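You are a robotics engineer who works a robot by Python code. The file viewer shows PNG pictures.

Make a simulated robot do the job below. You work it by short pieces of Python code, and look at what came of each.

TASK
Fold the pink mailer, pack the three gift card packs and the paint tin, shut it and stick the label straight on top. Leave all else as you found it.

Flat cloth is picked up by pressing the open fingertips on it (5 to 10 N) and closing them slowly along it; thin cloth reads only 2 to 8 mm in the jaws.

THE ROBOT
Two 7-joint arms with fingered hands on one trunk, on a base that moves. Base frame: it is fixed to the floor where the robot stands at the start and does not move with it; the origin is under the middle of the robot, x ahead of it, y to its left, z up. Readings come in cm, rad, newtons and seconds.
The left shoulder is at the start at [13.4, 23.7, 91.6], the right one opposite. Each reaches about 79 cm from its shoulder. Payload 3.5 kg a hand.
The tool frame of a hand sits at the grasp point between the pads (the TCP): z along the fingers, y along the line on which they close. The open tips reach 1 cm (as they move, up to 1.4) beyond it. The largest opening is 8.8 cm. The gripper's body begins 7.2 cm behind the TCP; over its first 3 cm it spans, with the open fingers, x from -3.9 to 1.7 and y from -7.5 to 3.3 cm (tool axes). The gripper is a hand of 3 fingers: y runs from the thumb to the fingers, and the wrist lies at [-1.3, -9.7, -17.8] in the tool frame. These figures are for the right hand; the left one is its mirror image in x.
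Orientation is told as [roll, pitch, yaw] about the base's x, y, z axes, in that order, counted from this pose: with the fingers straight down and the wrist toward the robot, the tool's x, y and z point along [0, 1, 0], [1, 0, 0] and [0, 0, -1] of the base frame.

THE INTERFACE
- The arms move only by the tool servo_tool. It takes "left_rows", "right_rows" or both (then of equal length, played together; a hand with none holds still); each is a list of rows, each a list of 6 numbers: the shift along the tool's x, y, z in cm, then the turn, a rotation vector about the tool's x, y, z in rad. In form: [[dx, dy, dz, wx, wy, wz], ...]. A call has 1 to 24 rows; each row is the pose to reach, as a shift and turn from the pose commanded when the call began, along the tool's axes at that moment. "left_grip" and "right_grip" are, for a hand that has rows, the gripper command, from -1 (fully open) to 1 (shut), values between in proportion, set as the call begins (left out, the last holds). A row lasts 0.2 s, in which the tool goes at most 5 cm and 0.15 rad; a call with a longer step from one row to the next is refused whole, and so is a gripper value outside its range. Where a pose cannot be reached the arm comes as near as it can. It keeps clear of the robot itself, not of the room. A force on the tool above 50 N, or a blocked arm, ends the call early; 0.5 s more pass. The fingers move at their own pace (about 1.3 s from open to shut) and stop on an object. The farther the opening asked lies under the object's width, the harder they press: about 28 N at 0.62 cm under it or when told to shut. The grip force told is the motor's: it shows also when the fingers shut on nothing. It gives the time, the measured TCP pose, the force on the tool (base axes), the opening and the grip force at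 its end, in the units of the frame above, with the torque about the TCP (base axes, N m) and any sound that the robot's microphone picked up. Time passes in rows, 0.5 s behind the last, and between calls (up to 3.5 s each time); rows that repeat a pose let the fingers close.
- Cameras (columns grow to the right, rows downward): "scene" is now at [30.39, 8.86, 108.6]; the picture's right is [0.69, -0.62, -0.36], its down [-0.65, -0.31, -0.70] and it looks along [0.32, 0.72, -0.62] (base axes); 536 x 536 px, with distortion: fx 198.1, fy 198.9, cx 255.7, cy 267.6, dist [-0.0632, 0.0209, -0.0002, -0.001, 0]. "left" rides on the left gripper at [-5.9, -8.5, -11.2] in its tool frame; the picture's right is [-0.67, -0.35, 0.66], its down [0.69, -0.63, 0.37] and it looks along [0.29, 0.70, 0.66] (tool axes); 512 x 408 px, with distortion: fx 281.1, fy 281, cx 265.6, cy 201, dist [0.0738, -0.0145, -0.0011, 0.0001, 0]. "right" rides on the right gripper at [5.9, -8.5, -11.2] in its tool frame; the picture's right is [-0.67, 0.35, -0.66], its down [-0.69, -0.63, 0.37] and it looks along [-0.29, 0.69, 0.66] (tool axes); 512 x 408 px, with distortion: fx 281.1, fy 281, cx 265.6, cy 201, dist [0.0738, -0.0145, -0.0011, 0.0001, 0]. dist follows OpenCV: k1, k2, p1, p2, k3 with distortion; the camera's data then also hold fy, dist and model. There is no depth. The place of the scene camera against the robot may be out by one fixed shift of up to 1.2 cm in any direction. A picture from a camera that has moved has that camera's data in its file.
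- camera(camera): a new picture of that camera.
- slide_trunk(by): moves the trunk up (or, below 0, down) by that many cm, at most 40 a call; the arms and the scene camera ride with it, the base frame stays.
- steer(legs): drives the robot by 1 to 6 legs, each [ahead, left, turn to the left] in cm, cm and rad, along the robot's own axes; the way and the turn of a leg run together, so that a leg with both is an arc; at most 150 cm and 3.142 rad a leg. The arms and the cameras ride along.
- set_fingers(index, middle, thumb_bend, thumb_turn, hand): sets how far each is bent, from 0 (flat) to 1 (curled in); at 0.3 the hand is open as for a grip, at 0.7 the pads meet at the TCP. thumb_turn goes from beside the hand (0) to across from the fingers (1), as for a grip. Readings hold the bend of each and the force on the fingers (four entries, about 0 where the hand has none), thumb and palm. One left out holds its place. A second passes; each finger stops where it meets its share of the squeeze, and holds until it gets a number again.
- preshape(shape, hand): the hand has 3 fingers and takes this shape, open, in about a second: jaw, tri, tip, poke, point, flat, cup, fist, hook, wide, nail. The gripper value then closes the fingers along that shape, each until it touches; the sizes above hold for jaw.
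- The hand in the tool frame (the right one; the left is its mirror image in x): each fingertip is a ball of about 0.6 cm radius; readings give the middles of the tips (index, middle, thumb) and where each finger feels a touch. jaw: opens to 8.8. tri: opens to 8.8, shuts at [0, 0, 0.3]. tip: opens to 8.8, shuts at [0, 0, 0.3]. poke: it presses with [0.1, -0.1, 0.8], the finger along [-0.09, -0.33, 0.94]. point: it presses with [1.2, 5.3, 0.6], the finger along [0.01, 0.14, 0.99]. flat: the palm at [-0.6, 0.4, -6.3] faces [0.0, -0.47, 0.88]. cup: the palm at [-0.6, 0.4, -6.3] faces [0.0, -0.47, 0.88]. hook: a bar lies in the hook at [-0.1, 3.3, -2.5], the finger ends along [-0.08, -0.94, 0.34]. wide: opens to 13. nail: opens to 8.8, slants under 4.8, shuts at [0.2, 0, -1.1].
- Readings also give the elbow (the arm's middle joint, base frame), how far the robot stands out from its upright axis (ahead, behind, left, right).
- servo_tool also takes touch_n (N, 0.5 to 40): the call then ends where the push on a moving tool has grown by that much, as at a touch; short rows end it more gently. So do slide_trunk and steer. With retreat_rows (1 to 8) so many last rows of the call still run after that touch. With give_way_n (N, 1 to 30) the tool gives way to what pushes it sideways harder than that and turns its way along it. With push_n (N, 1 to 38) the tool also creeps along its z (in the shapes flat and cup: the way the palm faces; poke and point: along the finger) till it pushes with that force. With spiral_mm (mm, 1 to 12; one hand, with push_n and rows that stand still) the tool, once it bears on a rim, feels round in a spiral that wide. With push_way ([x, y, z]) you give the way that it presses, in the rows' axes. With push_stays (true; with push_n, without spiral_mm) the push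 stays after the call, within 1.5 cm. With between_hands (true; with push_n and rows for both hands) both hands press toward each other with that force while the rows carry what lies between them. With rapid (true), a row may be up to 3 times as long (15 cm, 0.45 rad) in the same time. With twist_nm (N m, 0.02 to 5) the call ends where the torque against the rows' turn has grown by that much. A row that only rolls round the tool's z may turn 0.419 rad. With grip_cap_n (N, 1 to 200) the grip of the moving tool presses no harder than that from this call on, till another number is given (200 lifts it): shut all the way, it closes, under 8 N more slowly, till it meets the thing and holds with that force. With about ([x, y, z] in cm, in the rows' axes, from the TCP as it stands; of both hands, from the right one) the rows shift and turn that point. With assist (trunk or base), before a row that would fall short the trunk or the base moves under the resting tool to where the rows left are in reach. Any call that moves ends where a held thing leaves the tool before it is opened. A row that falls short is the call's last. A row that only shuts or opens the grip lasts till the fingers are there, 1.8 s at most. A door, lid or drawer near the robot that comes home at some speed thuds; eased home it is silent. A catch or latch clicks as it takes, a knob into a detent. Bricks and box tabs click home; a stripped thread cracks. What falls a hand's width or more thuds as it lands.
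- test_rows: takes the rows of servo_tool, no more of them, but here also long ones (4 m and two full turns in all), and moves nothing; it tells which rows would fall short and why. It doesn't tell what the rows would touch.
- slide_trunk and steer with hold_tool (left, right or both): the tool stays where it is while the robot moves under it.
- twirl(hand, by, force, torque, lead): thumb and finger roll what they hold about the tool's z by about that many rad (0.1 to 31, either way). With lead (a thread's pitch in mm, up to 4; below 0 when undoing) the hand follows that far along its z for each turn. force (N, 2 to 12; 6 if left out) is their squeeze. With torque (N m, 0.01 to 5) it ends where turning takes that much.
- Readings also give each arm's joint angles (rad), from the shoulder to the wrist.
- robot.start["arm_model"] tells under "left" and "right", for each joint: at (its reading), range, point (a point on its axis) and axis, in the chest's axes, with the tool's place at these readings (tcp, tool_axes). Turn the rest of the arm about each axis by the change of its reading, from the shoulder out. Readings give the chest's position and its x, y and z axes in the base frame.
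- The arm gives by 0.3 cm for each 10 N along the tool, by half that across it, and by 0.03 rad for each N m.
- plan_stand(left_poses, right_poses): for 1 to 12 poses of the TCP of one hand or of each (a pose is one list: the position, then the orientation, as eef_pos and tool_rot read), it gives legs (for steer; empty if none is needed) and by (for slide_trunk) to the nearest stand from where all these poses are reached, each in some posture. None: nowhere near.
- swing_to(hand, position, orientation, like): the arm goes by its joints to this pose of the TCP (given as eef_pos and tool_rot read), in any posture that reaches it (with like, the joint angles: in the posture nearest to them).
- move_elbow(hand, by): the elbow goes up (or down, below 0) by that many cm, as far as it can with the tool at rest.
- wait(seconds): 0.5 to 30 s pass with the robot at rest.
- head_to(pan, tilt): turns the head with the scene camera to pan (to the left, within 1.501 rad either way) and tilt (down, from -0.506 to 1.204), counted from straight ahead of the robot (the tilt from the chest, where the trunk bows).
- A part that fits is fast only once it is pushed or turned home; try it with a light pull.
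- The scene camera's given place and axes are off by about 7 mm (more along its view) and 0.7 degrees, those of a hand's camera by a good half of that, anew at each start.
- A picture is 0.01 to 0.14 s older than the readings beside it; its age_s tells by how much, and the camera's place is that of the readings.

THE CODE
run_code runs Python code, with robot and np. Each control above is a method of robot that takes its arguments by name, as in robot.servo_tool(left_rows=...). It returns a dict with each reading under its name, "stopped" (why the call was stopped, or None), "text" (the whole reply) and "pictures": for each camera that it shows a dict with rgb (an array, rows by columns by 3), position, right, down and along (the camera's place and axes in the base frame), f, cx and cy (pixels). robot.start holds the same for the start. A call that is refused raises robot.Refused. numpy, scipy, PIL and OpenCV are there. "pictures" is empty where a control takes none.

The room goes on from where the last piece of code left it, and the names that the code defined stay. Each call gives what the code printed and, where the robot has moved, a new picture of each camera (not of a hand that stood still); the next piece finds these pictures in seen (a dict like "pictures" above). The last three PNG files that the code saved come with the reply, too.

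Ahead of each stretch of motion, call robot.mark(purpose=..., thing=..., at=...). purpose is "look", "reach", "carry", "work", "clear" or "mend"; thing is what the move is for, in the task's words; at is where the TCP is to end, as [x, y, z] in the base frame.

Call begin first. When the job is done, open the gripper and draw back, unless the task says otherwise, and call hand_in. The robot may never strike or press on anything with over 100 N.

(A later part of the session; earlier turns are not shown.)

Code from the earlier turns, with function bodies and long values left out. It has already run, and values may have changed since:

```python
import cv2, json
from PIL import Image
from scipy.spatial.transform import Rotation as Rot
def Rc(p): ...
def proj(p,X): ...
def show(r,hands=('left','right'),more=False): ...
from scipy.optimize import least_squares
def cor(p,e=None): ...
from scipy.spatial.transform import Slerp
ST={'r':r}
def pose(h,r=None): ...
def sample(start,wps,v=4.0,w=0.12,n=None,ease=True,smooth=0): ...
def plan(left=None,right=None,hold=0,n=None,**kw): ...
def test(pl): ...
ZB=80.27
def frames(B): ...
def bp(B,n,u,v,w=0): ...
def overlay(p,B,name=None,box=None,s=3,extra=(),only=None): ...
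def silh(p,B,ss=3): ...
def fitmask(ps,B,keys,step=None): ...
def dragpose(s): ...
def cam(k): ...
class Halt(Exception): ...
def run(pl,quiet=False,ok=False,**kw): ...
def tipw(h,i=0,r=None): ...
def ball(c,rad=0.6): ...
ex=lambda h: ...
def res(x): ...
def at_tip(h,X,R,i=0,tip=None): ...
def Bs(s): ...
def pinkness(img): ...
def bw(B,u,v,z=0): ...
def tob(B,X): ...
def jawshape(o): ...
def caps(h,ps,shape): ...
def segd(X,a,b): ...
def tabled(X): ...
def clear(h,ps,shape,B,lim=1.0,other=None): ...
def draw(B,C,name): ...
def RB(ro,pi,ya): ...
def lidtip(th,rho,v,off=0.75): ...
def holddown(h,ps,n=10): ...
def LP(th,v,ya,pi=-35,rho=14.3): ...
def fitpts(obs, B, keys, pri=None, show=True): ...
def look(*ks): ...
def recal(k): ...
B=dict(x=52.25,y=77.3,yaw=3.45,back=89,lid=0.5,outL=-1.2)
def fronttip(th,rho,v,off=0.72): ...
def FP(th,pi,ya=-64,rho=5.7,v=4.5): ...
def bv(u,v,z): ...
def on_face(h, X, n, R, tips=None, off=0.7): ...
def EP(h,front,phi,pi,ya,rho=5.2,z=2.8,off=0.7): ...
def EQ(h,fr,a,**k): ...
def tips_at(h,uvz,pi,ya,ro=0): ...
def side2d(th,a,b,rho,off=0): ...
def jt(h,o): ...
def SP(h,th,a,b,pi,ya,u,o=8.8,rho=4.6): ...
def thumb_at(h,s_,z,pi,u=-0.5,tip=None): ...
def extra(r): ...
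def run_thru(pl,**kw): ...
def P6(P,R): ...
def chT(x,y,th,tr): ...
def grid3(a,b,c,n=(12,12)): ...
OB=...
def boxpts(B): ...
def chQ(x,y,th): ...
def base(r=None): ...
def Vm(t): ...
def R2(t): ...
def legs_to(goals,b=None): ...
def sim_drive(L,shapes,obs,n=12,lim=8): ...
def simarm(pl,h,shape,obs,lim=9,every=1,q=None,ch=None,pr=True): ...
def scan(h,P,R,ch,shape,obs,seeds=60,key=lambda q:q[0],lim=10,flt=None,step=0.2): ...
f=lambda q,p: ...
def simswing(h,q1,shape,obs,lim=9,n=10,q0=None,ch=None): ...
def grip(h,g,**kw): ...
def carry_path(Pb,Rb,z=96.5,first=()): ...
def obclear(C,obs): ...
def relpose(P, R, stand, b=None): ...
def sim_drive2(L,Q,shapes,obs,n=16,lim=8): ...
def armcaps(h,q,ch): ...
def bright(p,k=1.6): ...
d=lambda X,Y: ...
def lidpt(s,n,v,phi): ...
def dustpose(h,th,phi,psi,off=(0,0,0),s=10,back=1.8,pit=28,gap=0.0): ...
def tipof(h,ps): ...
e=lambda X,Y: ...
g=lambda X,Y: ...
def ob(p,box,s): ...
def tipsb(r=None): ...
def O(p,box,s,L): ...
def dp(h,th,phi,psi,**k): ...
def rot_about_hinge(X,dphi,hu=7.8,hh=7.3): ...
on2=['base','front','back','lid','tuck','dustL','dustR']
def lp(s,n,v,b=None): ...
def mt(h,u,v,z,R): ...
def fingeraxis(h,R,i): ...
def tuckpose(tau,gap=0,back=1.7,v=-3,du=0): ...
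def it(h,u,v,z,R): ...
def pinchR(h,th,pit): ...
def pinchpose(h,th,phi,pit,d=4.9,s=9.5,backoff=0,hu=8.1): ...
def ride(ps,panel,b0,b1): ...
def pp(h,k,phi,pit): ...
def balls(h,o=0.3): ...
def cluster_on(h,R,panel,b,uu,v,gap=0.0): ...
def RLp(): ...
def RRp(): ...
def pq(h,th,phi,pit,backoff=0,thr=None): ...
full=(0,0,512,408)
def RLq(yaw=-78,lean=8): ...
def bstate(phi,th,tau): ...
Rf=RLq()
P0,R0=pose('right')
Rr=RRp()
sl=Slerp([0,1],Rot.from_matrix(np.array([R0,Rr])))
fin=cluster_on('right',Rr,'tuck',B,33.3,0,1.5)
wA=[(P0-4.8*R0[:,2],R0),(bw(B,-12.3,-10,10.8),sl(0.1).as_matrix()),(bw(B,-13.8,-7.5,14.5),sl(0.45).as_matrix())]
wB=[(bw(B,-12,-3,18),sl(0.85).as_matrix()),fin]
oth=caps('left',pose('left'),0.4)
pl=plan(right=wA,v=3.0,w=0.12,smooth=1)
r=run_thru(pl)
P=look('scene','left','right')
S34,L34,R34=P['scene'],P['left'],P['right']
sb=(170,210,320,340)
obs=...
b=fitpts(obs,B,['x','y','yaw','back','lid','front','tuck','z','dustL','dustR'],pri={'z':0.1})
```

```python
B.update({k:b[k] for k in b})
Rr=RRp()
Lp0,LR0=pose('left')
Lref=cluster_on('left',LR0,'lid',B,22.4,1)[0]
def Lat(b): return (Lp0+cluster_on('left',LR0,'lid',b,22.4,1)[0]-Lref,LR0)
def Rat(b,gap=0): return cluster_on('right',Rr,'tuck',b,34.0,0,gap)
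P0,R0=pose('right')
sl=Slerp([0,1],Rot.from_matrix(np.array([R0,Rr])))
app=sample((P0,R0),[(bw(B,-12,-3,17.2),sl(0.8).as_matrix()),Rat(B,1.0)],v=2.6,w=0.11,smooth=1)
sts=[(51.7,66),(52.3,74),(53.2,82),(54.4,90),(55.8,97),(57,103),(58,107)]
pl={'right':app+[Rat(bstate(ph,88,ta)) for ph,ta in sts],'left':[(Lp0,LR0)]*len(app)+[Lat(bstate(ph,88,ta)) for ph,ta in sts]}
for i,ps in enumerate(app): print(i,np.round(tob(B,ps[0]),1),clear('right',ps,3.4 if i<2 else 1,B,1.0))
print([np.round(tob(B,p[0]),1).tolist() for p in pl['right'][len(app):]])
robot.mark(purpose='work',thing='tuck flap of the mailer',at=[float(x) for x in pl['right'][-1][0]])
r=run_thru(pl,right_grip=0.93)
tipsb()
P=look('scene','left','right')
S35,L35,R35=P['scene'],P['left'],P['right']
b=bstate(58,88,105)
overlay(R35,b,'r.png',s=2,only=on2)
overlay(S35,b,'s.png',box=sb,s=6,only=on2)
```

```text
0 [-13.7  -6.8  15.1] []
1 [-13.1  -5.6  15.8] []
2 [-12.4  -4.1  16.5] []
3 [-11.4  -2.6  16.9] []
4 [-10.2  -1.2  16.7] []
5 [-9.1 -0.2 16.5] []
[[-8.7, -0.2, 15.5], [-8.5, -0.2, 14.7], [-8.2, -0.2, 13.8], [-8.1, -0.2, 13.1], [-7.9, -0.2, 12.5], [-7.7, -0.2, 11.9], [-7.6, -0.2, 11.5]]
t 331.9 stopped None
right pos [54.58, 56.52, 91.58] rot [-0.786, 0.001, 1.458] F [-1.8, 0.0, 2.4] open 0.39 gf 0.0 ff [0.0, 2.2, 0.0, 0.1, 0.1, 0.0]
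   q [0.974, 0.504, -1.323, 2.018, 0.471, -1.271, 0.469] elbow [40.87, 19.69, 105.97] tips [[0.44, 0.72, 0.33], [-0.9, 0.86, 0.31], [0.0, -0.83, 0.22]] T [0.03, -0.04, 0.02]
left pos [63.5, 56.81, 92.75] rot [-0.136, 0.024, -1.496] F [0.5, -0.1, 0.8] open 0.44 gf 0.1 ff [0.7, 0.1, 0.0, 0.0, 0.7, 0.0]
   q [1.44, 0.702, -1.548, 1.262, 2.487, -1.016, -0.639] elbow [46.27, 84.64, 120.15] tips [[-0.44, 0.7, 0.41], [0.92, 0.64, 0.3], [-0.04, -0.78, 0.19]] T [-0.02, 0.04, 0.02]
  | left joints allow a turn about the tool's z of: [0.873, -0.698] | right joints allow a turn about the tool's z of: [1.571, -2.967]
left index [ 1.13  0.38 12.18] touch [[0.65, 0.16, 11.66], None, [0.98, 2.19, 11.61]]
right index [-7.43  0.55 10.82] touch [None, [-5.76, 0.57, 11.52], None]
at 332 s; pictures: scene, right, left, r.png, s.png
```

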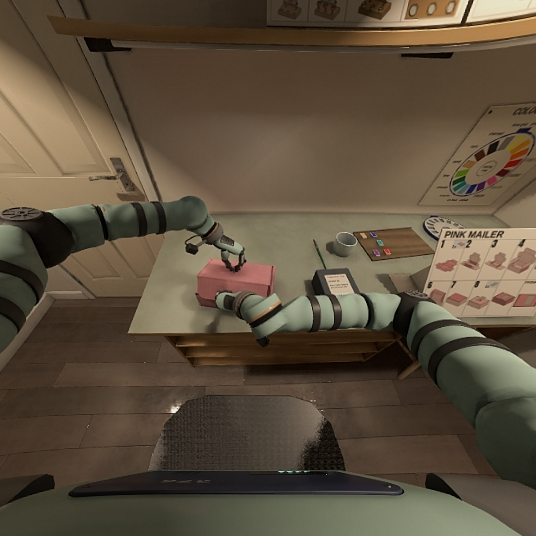

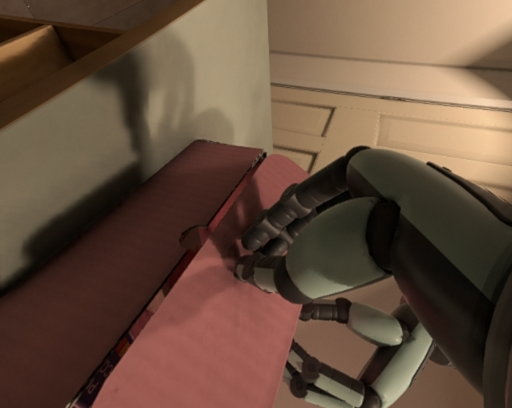

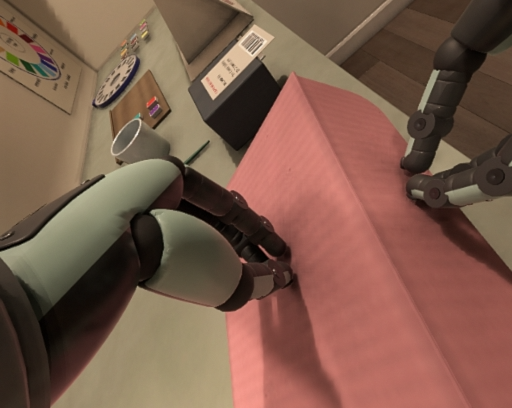

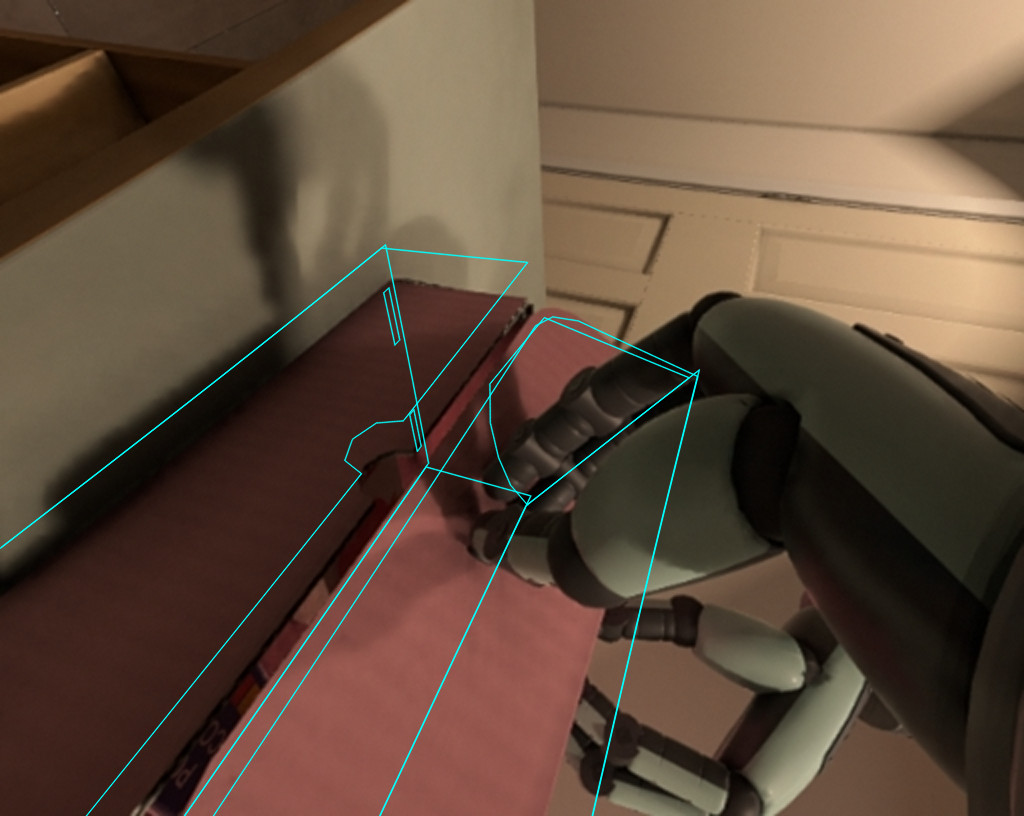

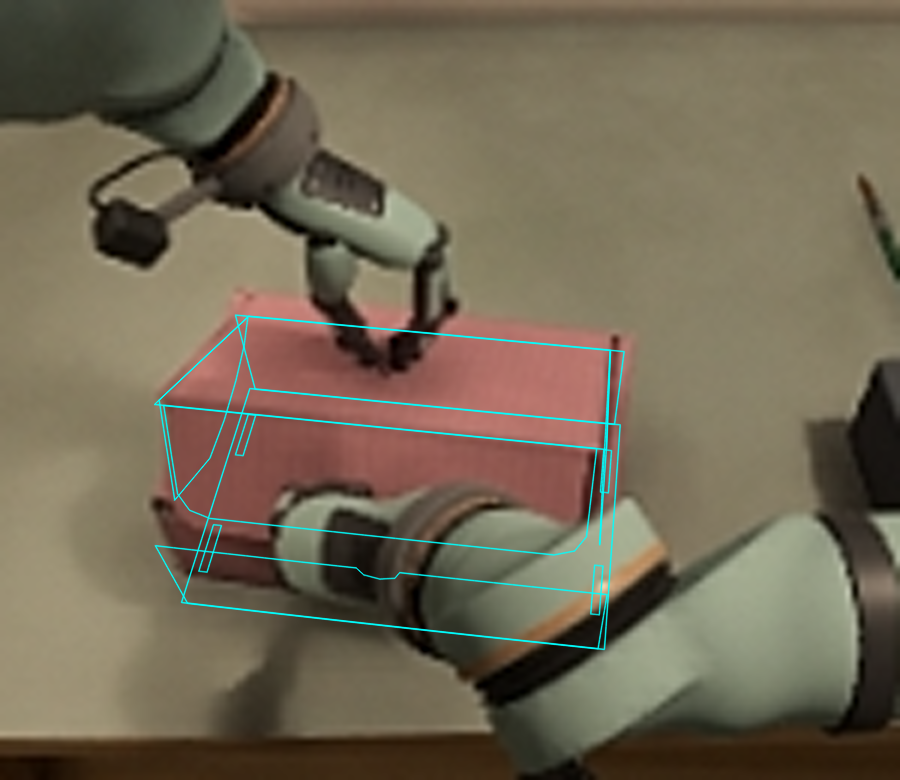

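```python
Image.fromarray(cv2.resize(bright(R35,1.8)['rgb'] if isinstance(bright(R35,1.8),dict) else bright(R35,1.8),None,fx=2,fy=2,interpolation=cv2.INTER_CUBIC)).save('r.png')
Image.fromarray(cv2.resize(L35['rgb'],None,fx=2,fy=2,interpolation=cv2.INTER_CUBIC)).save('l.png')
```

```text
at 332 s; pictures: r.png, l.png
```

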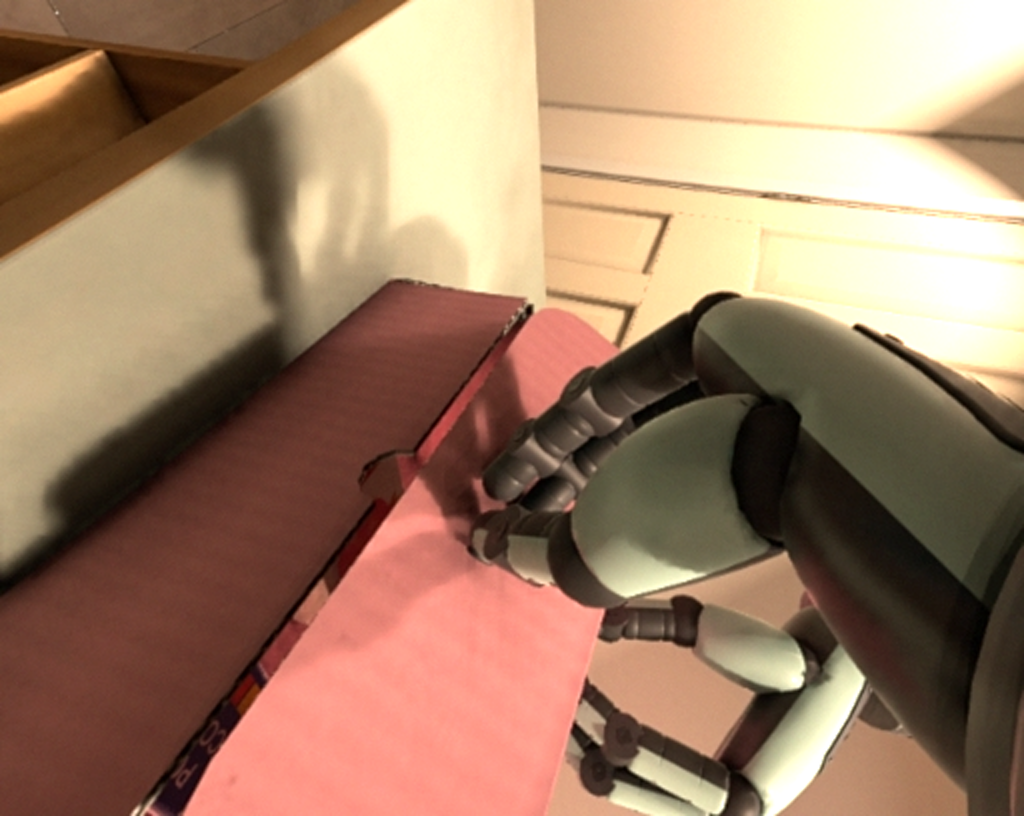

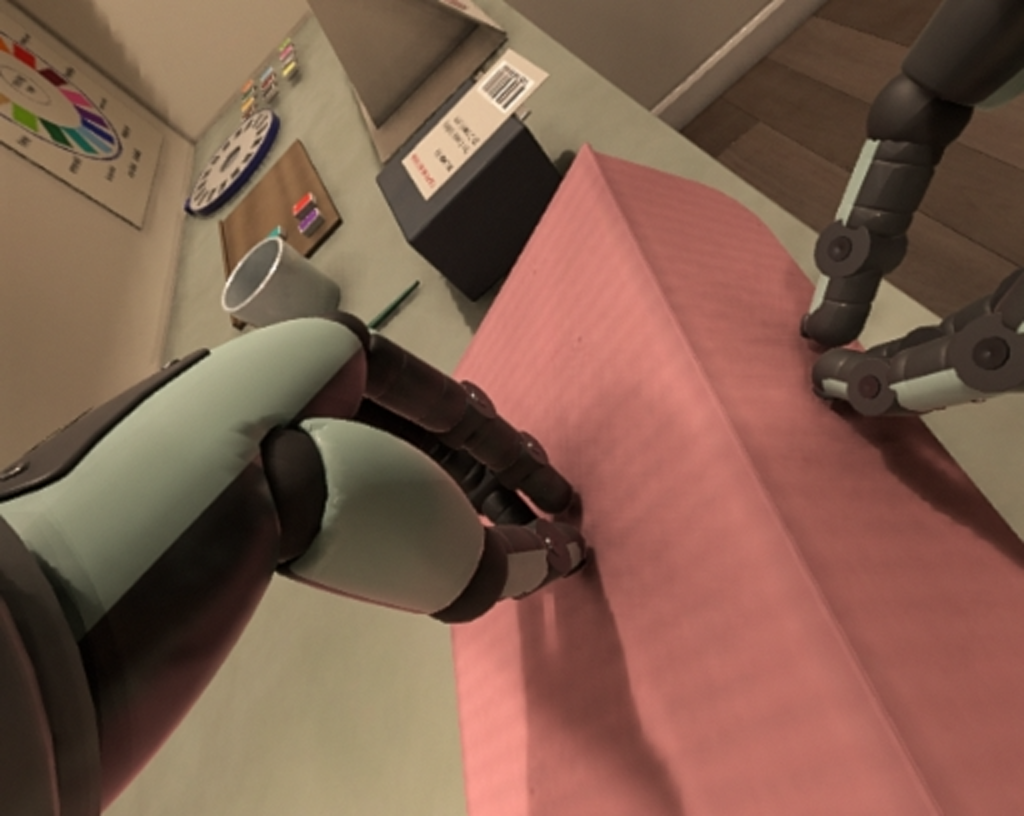

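```python
def fitall(obs,lines,B,keys,pri=None):
    # lines: (picture, pixel, panel, (a,b))
    x0=np.array([B.get(k,ZB if k=='z' else 0) for k in keys],float)
    sg=np.array([(pri or {}).get(k,2.0 if k in('x','y') else 0.1 if k=='z' else 3 if k in('yaw','pitch','roll') else 40) for k in keys])
    cs={id(o[0]):cor(o[0]) for o in obs+lines}
    def res(x):
        b=dict(B);b.update(zip(keys,x));T=frames(b);out=[]
        for p,uv,n,m in obs:
            out+=list((proj(cs[id(p)],T[n][0]@np.r_[m,0][:3]+T[n][1])[0]-uv)/(0.7 if p['cam']=='scene' else 1.5))
        for p,uv,n,(a,c) in lines:
            a=np.r_[a,0][:3];c=np.r_[c,0][:3]
            X=(a+np.linspace(0,1,60)[:,None]*(c-a))@T[n][0].T+T[n][1];q=cs[id(p)]
            cc=(X-q['position'])@Rc(q);ok=(cc[:,2]>1)&(np.hypot(cc[:,0],cc[:,1])<1.7*cc[:,2]);U=proj(q,X[ok])
            i=min(int(np.argmin(np.linalg.norm(U-uv,axis=1))),len(U)-2);d=U[i+1]-U[i];d/=np.linalg.norm(d)
            out.append((d[0]*(uv[1]-U[i][1])-d[1]*(uv[0]-U[i][0]))/(0.7 if p['cam']=='scene' else 1.5))
        return np.r_[out,(x-x0)/sg]
    s=least_squares(res,x0,loss='soft_l1');b=dict(B);b.update(zip(keys,[round(float(v),2) for v in s.x]))
    print({k:b[k] for k in keys},'\n resid',np.round(res(s.x)[:-len(keys)],1))
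    return b
obs=O(R35,full,2,[(393,283,'base',(-7.7,11.7)),(527,301,'front',(-14.95,11.5)),(363,478,'front',(-13.9,0)),(412,453,'front',(-14.95,1.1))])
obs+=O(L35,full,2,[(587,146,'lid',(29.8,-10.8,-0.15))])
obs+=O(S35,sb,6,[(158,502,'front',(-14.95,11.5)),(186,572,'base',(-7.65,11.85)),(163,399,'lid',(29.8,10.7)),(599,447,'lid',(29.8,-10.7)),(612,338,'lid',(14.9,-10.9))])
TT=((36.6,-8.7,-0.15),(36.6,8.7,-0.15));LE=((29.8,-10.7,-0.15),(29.8,10.7,-0.15));FT=((-14.95,-11.5,-0.15),(-14.95,11.5,-0.15));FB=((-7.8,-11.7,-0.1),(-7.8,11.7,-0.1));HG=((14.9,-10.7,-0.15),(14.9,10.7,-0.15))
lines=O(R35,full,2,[(410,485,'tuck',TT),(300,640,'tuck',TT),(500,355,'tuck',TT),(583,690,'lid',LE),(545,814,'lid',LE),(250,665,'front',FT),(140,805,'front',FT),(470,378,'front',FT),(250,395,'base',FB),(5,595,'base',FB)])
lines+=O(L35,full,2,[(700,372,'lid',LE),(935,812,'lid',LE),(790,255,'tuck',TT),(1020,538,'tuck',TT),(453,650,'lid',HG),(467,810,'lid',HG)])
b0=bstate(62,88,92);b0['x']+=1.4
b=fitall(obs,lines,b0,['x','y','yaw','back','lid','front','tuck','z'],pri={'back':2,'front':2})
overlay(R35,b,'r.png',s=2,only=on2)
overlay(L35,b,'l.png',s=2,only=on2)
overlay(S35,b,'s.png',box=sb,s=6,only=on2)
print('tip',np.round(tob(b,bp(b,'tuck',36.6,0)),2),'front top',np.round(tob(b,bp(b,'front',-14.95,5)),2))
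print('left now',np.round(tob(b,pose('left')[0]),2),'right',np.round(tob(b,pose('right')[0]),2),np.round(tob(b,Rat(b)[0]),2))
```

```text
{'x': 63.65, 'y': 55.73, 'yaw': -8.16, 'back': 91.35, 'lid': 61.11, 'front': 85.52, 'tuck': 84.02, 'z': 80.09} 
 resid [-0.2 -0.7  0.3 -0.   1.4 -2.3  0.6  0.3 -1.7 -1.9  0.9  2.   0.2 -0.5  0.1 -1.2  0.3  0.1  1.  -1.2  0.7  1.2 -0.2  0.6 -0.3  0.1 -0.7  0.6 -0.3 -0.2 -0.3
 -0.3  0.   0.1  0.5  0.9]
tip [-9.52  0.    8.5 ] front top [-8.22  5.    7.28]
left now [-0.3   1.05 12.66] right [-9.09 -0.51 11.49] [-9.08 -0.22 11.24]
at 332 s; pictures: r.png, l.png, s.png
```

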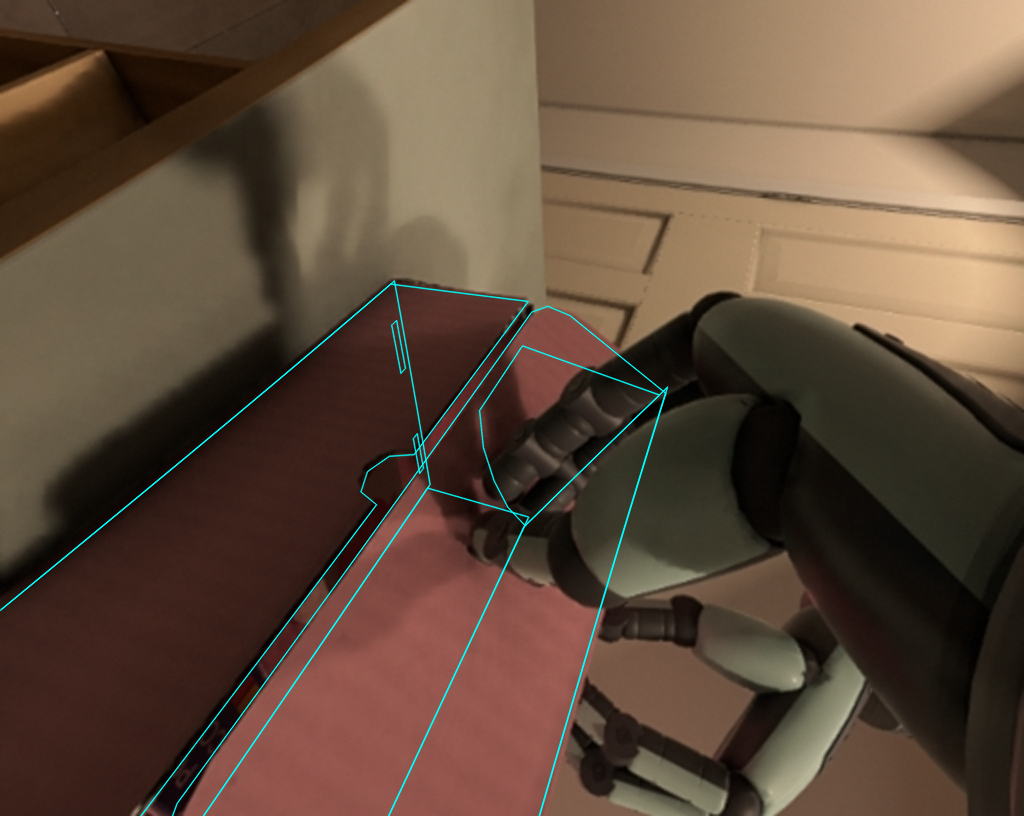

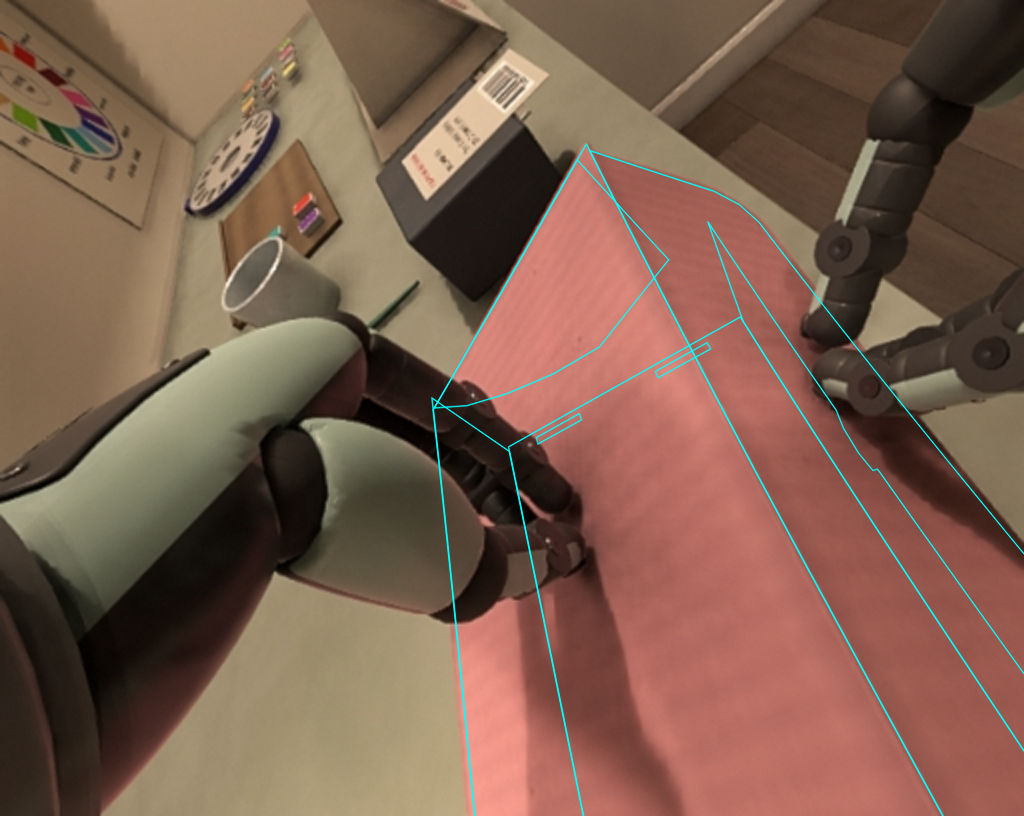

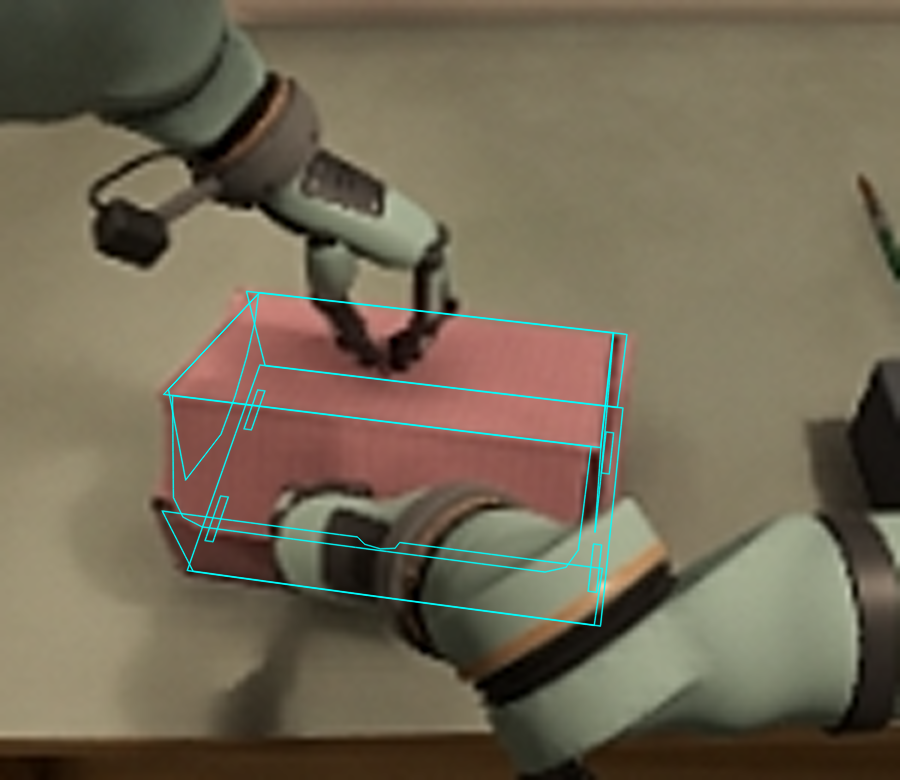

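```python
B.update({k:b[k] for k in b});B['z']=80.15
ph0=B['back']-90+B['lid']
Lp0,LR0=pose('left');Rp0,RR0=pose('right')
def slid(b,h):
    # flat coordinate, v and gap of the cluster over a panel
    pn='lid' if h=='left' else 'tuck';Rp,tp=frames(b)[pn];P_,R_=pose(h)
    c=P_+(balls(h)@R_.T).mean(0);l=Rp.T@(c-tp)
    g=-(Rp.T@(P_-cluster_on(h,R_,pn,b,l[0],l[1])[0]))[2]
    return l[0],l[1],g
sL,vL,gL=slid(B,'left');sR,vR,gR=slid(B,'right');print(sL,vL,gL,sR,vR,gR)
def Lat(ph,s,gap=0): return cluster_on('left',LR0,'lid',bstate(ph,88,90),14.9+s,vL,gL+gap)
def Rat(ph,ta,f,gap=0): return cluster_on('right',RR0,'tuck',bstate(ph,88,ta),f,vR,gR+gap)
s0=sL-14.9
LW=[Lat(ph0,s0-0.8,0.35),Lat(ph0,(s0+4)/2,0.45),Lat(ph0,4.4,0.3),Lat(ph0,4.0,-0.1),Lat(ph0,4.0,-0.25)]
RW=[Rat(ph0-0.7,87,sR-0.1),Rat(ph0-1.4,92,sR-0.2),Rat(ph0-2,97,sR-0.3,-0.1),Rat(ph0-2.3,102,sR-0.4,-0.15),Rat(ph0-2.5,106,sR-0.5,-0.2)]
print([np.round(tob(B,p[0]),2).tolist() for p in [(Lp0,0)]+LW]);print([np.round(tob(B,p[0]),2).tolist() for p in [(Rp0,0)]+RW])
pl={'left':LW+[LW[-1]]*len(RW),'right':[(Rp0,RR0)]*len(LW)+RW}
robot.mark(purpose='work',thing='tuck flap of the mailer',at=[float(x) for x in pl['right'][-1][0]])
r=run_thru(pl)
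tipsb()
P=look('scene','left','right')
S36,L36,R36=P['scene'],P['left'],P['right']
b=bstate(61,88,104)
overlay(R36,b,'r.png',s=2,only=on2)
overlay(L36,b,'l.png',s=2,only=on2)
overlay(S36,b,'s.png',box=sb,s=6,only=on2)
```

```text
23.96553625882392 0.8633531066711218 0.058294390200216775 33.85201513325291 -0.2798437121613936 0.11801540294369743
[[-0.3, 1.05, 12.6], [0.57, 1.05, 12.54], [2.15, 1.05, 11.83], [3.97, 1.05, 10.71], [4.14, 1.05, 10.17], [4.07, 1.05, 10.04]]
[[-9.09, -0.51, 11.43], [-8.86, -0.51, 11.57], [-8.56, -0.51, 11.64], [-8.16, -0.51, 11.65], [-7.84, -0.51, 11.64], [-7.57, -0.51, 11.65]]
t 334.3 stopped None
left pos [67.71, 56.13, 90.3] rot [-0.136, 0.024, -1.496] F [2.3, -0.4, 4.2] open 0.44 gf 0.0 ff [3.6, 0.0, 0.1, 0.0, 1.0, 0.0]
   q [1.349, 0.506, -1.375, 0.881, 2.473, -1.223, -0.716] elbow [46.57, 79.79, 115.72] tips [[-0.48, 0.89, 0.26], [0.92, 0.64, 0.3], [-0.04, -0.78, 0.19]] T [-0.05, 0.02, 0.0]
right pos [55.79, 56.52, 91.94] rot [-0.784, 0.0, 1.459] F [-5.8, 0.8, 1.8] open 0.34 gf 0.1 ff [0.1, 6.1, 0.0, 0.0, 0.1, 0.1]
   q [1.002, 0.513, -1.311, 1.983, 0.496, -1.223, 0.443] elbow [41.42, 19.38, 106.92] tips [[0.44, 0.72, 0.33], [-1.02, 0.75, 0.24], [0.0, -0.83, 0.22]] T [0.01, -0.04, 0.05]
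  | left joints allow a turn about the tool's z of: [0.175, -0.698] | right joints allow a turn about the tool's z of: [1.571, -2.967]
left index [ 3.65 -0.    9.94] touch [[3.25, -0.12, 9.34], None, [3.33, 1.93, 9.27]]
right index [-7.99  0.38 11.25] touch [None, [-6.39, 0.17, 12.04], None]
at 334 s; pictures: scene, right, left, r.png, l.png, s.png
```

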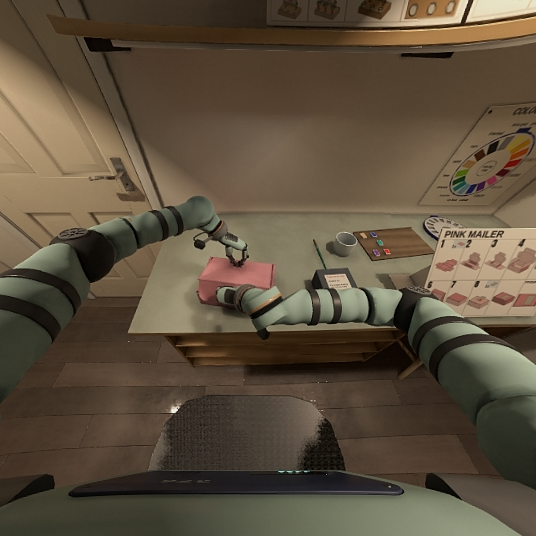

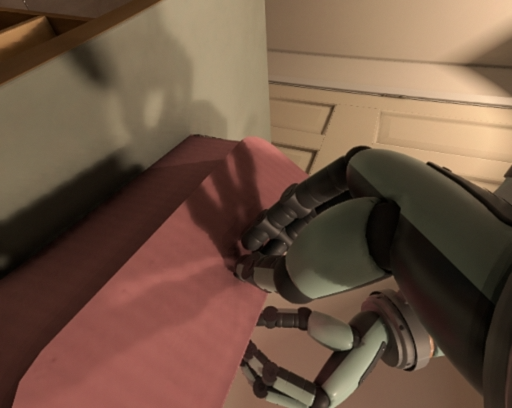

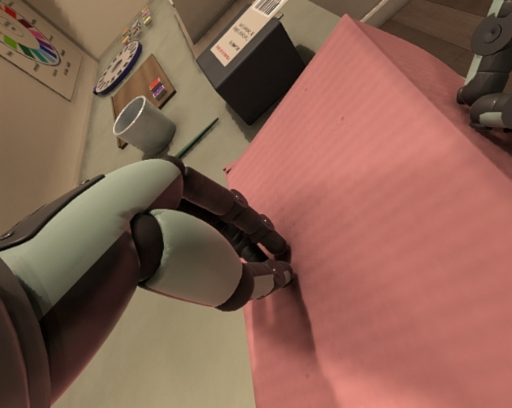

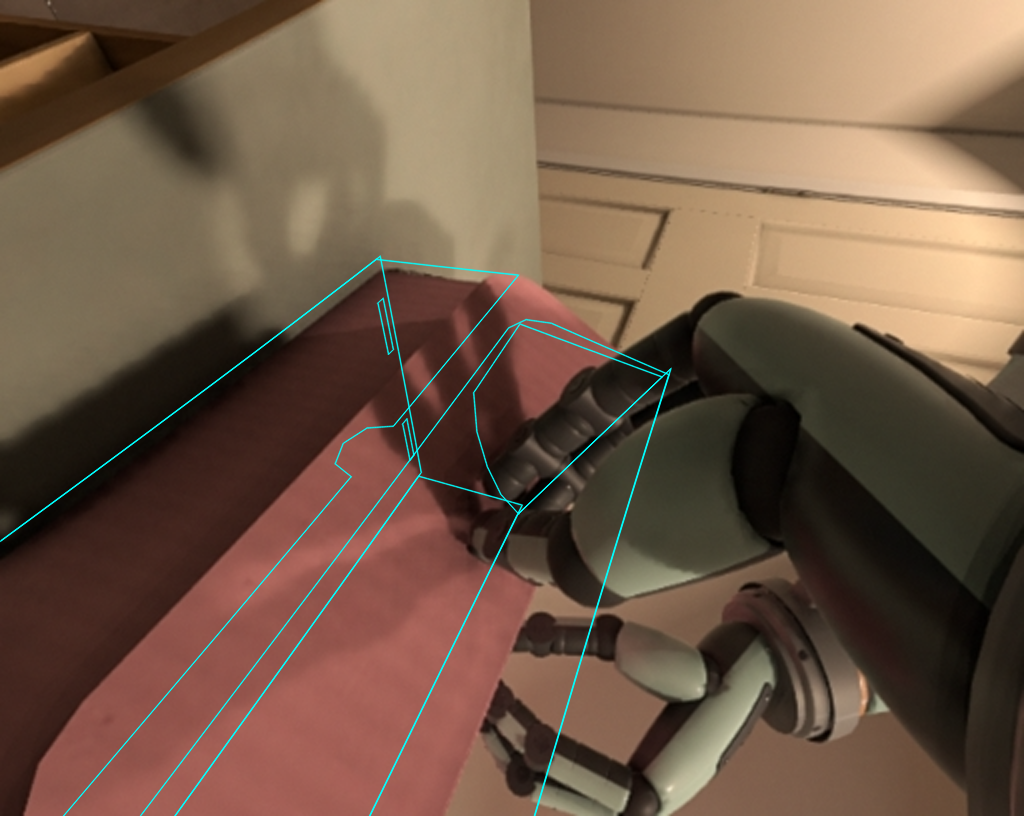

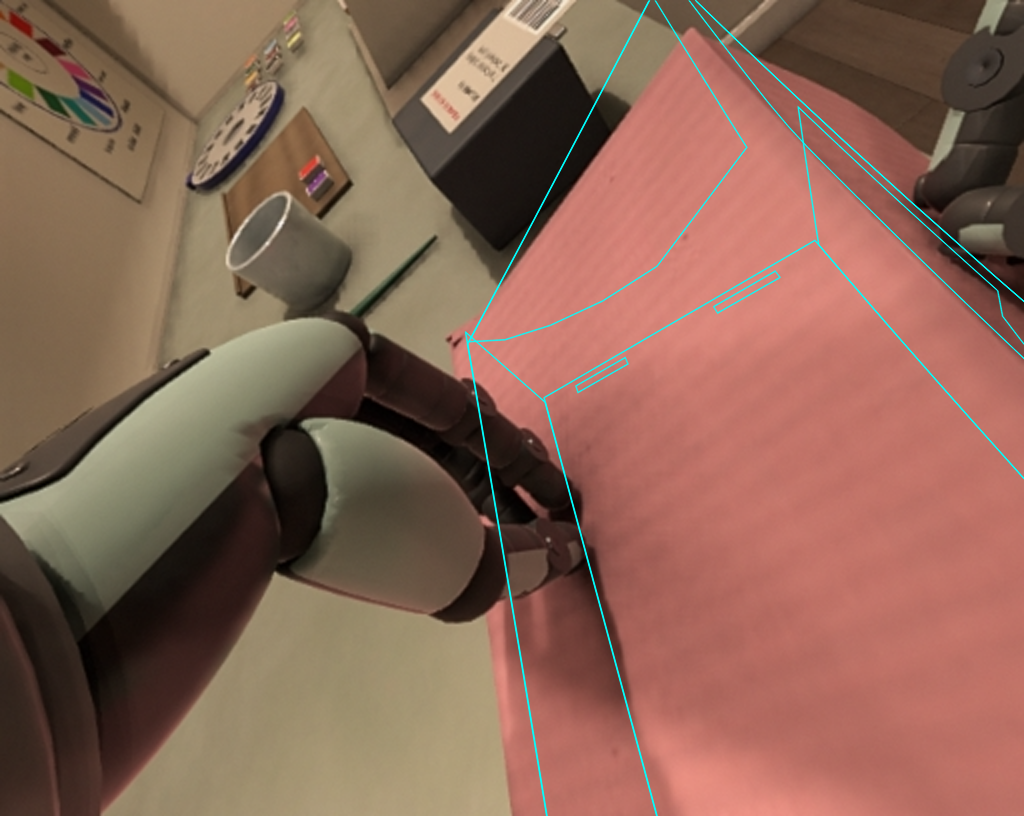

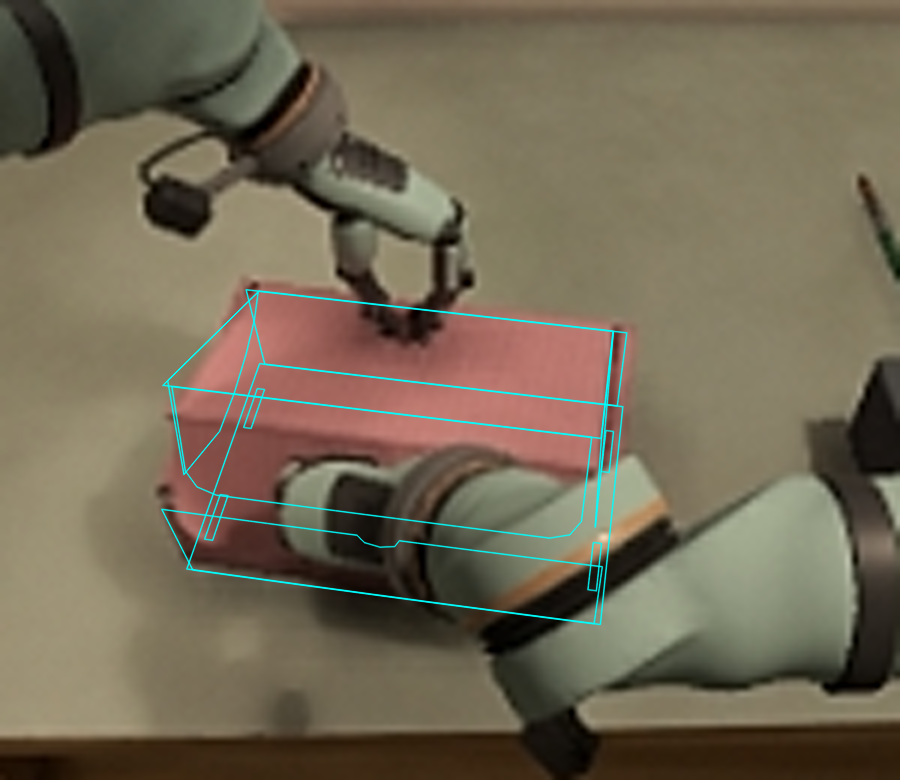

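```python
obs=O(R36,full,2,[(386,270,'base',(-7.7,11.7)),(494,278,'tuck',(36.3,9.5,-0.15))])
obs+=O(L36,full,2,[(692,30,'lid',(29.8,-10.8,-0.15))])
obs+=O(S36,sb,6,[(165,491,'front',(-14.95,11.5)),(172,417,'lid',(29.8,10.7)),(618,328,'lid',(14.9,-10.9)),(253,287,'lid',(14.9,10.9))])
lines=O(R36,full,2,[(420,348,'tuck',TT),(250,528,'tuck',TT),(100,685,'tuck',TT),(530,590,'lid',LE),(490,695,'lid',LE),(445,814,'lid',LE),(290,342,'base',FB)])
lines+=O(L36,full,2,[(800,127,'lid',LE),(1020,342,'lid',LE),(492,640,'lid',HG),(510,812,'lid',HG),(880,122,'tuck',TT)])
b0=bstate(69,88,85);b0['x']+=0.5
b=fitall(obs,lines,b0,['x','y','yaw','back','lid','front','tuck','z'],pri={'back':2,'front':2})
overlay(R36,b,'r.png',s=2,only=on2)
overlay(L36,b,'l.png',s=2,only=on2)
overlay(S36,b,'s.png',box=sb,s=6,only=on2)
print('tip',np.round(tob(b,bp(b,'tuck',36.6,0)),2),'front top',np.round(tob(b,bp(b,'front',-14.95,5)),2),'crease',np.round(tob(b,bp(b,'tuck',29.8,0)),2))
print('left now',np.round(tob(b,pose('left')[0]),2),'right',np.round(tob(b,pose('right')[0]),2),slid(b,'left'),slid(b,'right'))
print(ST['r']['text'][-900:])
```

```text
{'x': 64.35, 'y': 55.63, 'yaw': -8.31, 'back': 91.76, 'lid': 67.8, 'front': 86.45, 'tuck': 80.03, 'z': 80.33} 
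 resid [-0.6  0.3  0.7 -1.9  0.1 -3.3  0.1  0.5 -0.9 -1.3 -0.1 -1.6  1.2 -1.6  1.   1.   1.2 -1.7 -0.9 -0.1  0.1 -0.9 -0.6  0.1  1.7 -2. ]
tip [-10.01  -0.     6.62] front top [-8.1   5.    7.29] crease [-6.57 -0.   12.48]
left now [3.25 0.98 9.97] right [-8.6  -0.36 11.61] (np.float64(19.485439026582313), np.float64(0.7962978945338061), np.float64(0.028857958883734464)) (np.float64(31.53028333458275), np.float64(-0.12978695512263086), np.float64(0.12691721227815908))
4]
right_tool_rot: [-0.784, 0.0, 1.459]
right_force: [-5.8, 0.8, 1.8]
right_wrist_torque: [0.01, -0.04, 0.05]
right_opening: 0.34
right_grasp_force: 0.1
right_shape: jaw
right_bend: [0.69, 0.7, 0.68, 1.0]
right_finger forces: [0.1, 6.1, 0.0, 0.0, 0.1, 0.1]
right_fingertips: [[0.44, 0.72, 0.33], [-1.02, 0.75, 0.24], [0.0, -0.83, 0.22]]
right_touch: [-, [-1.25, 0.46, 0.89], -]
right_joint angles: [1.002, 0.513, -1.311, 1.983, 0.496, -1.223, 0.443]
right_elbow: [41.42, 19.38, 106.92]
left joints allow a turn about the tool's z of: [0.175, -0.698]
right joints allow a turn about the tool's z of: [1.571, -2.967]
trunk travel left (down, up): [-29.2, 16.3]
robot x, y, heading: [12.33, 51.47, -0.013]
stands out: [64.2, 25.9, 35.5, 37.1]
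chest position: [11.7, 51.68, 121.69]
chest axes: [[0.9973, -0.0098, -0.0734], [0.0098, 1.0, -0.0002], [0.0734, -0.0005, 0.9973]]
head pan, tilt: [0.002, 0.799]
at 334 s; pictures: r.png, l.png, s.png
```

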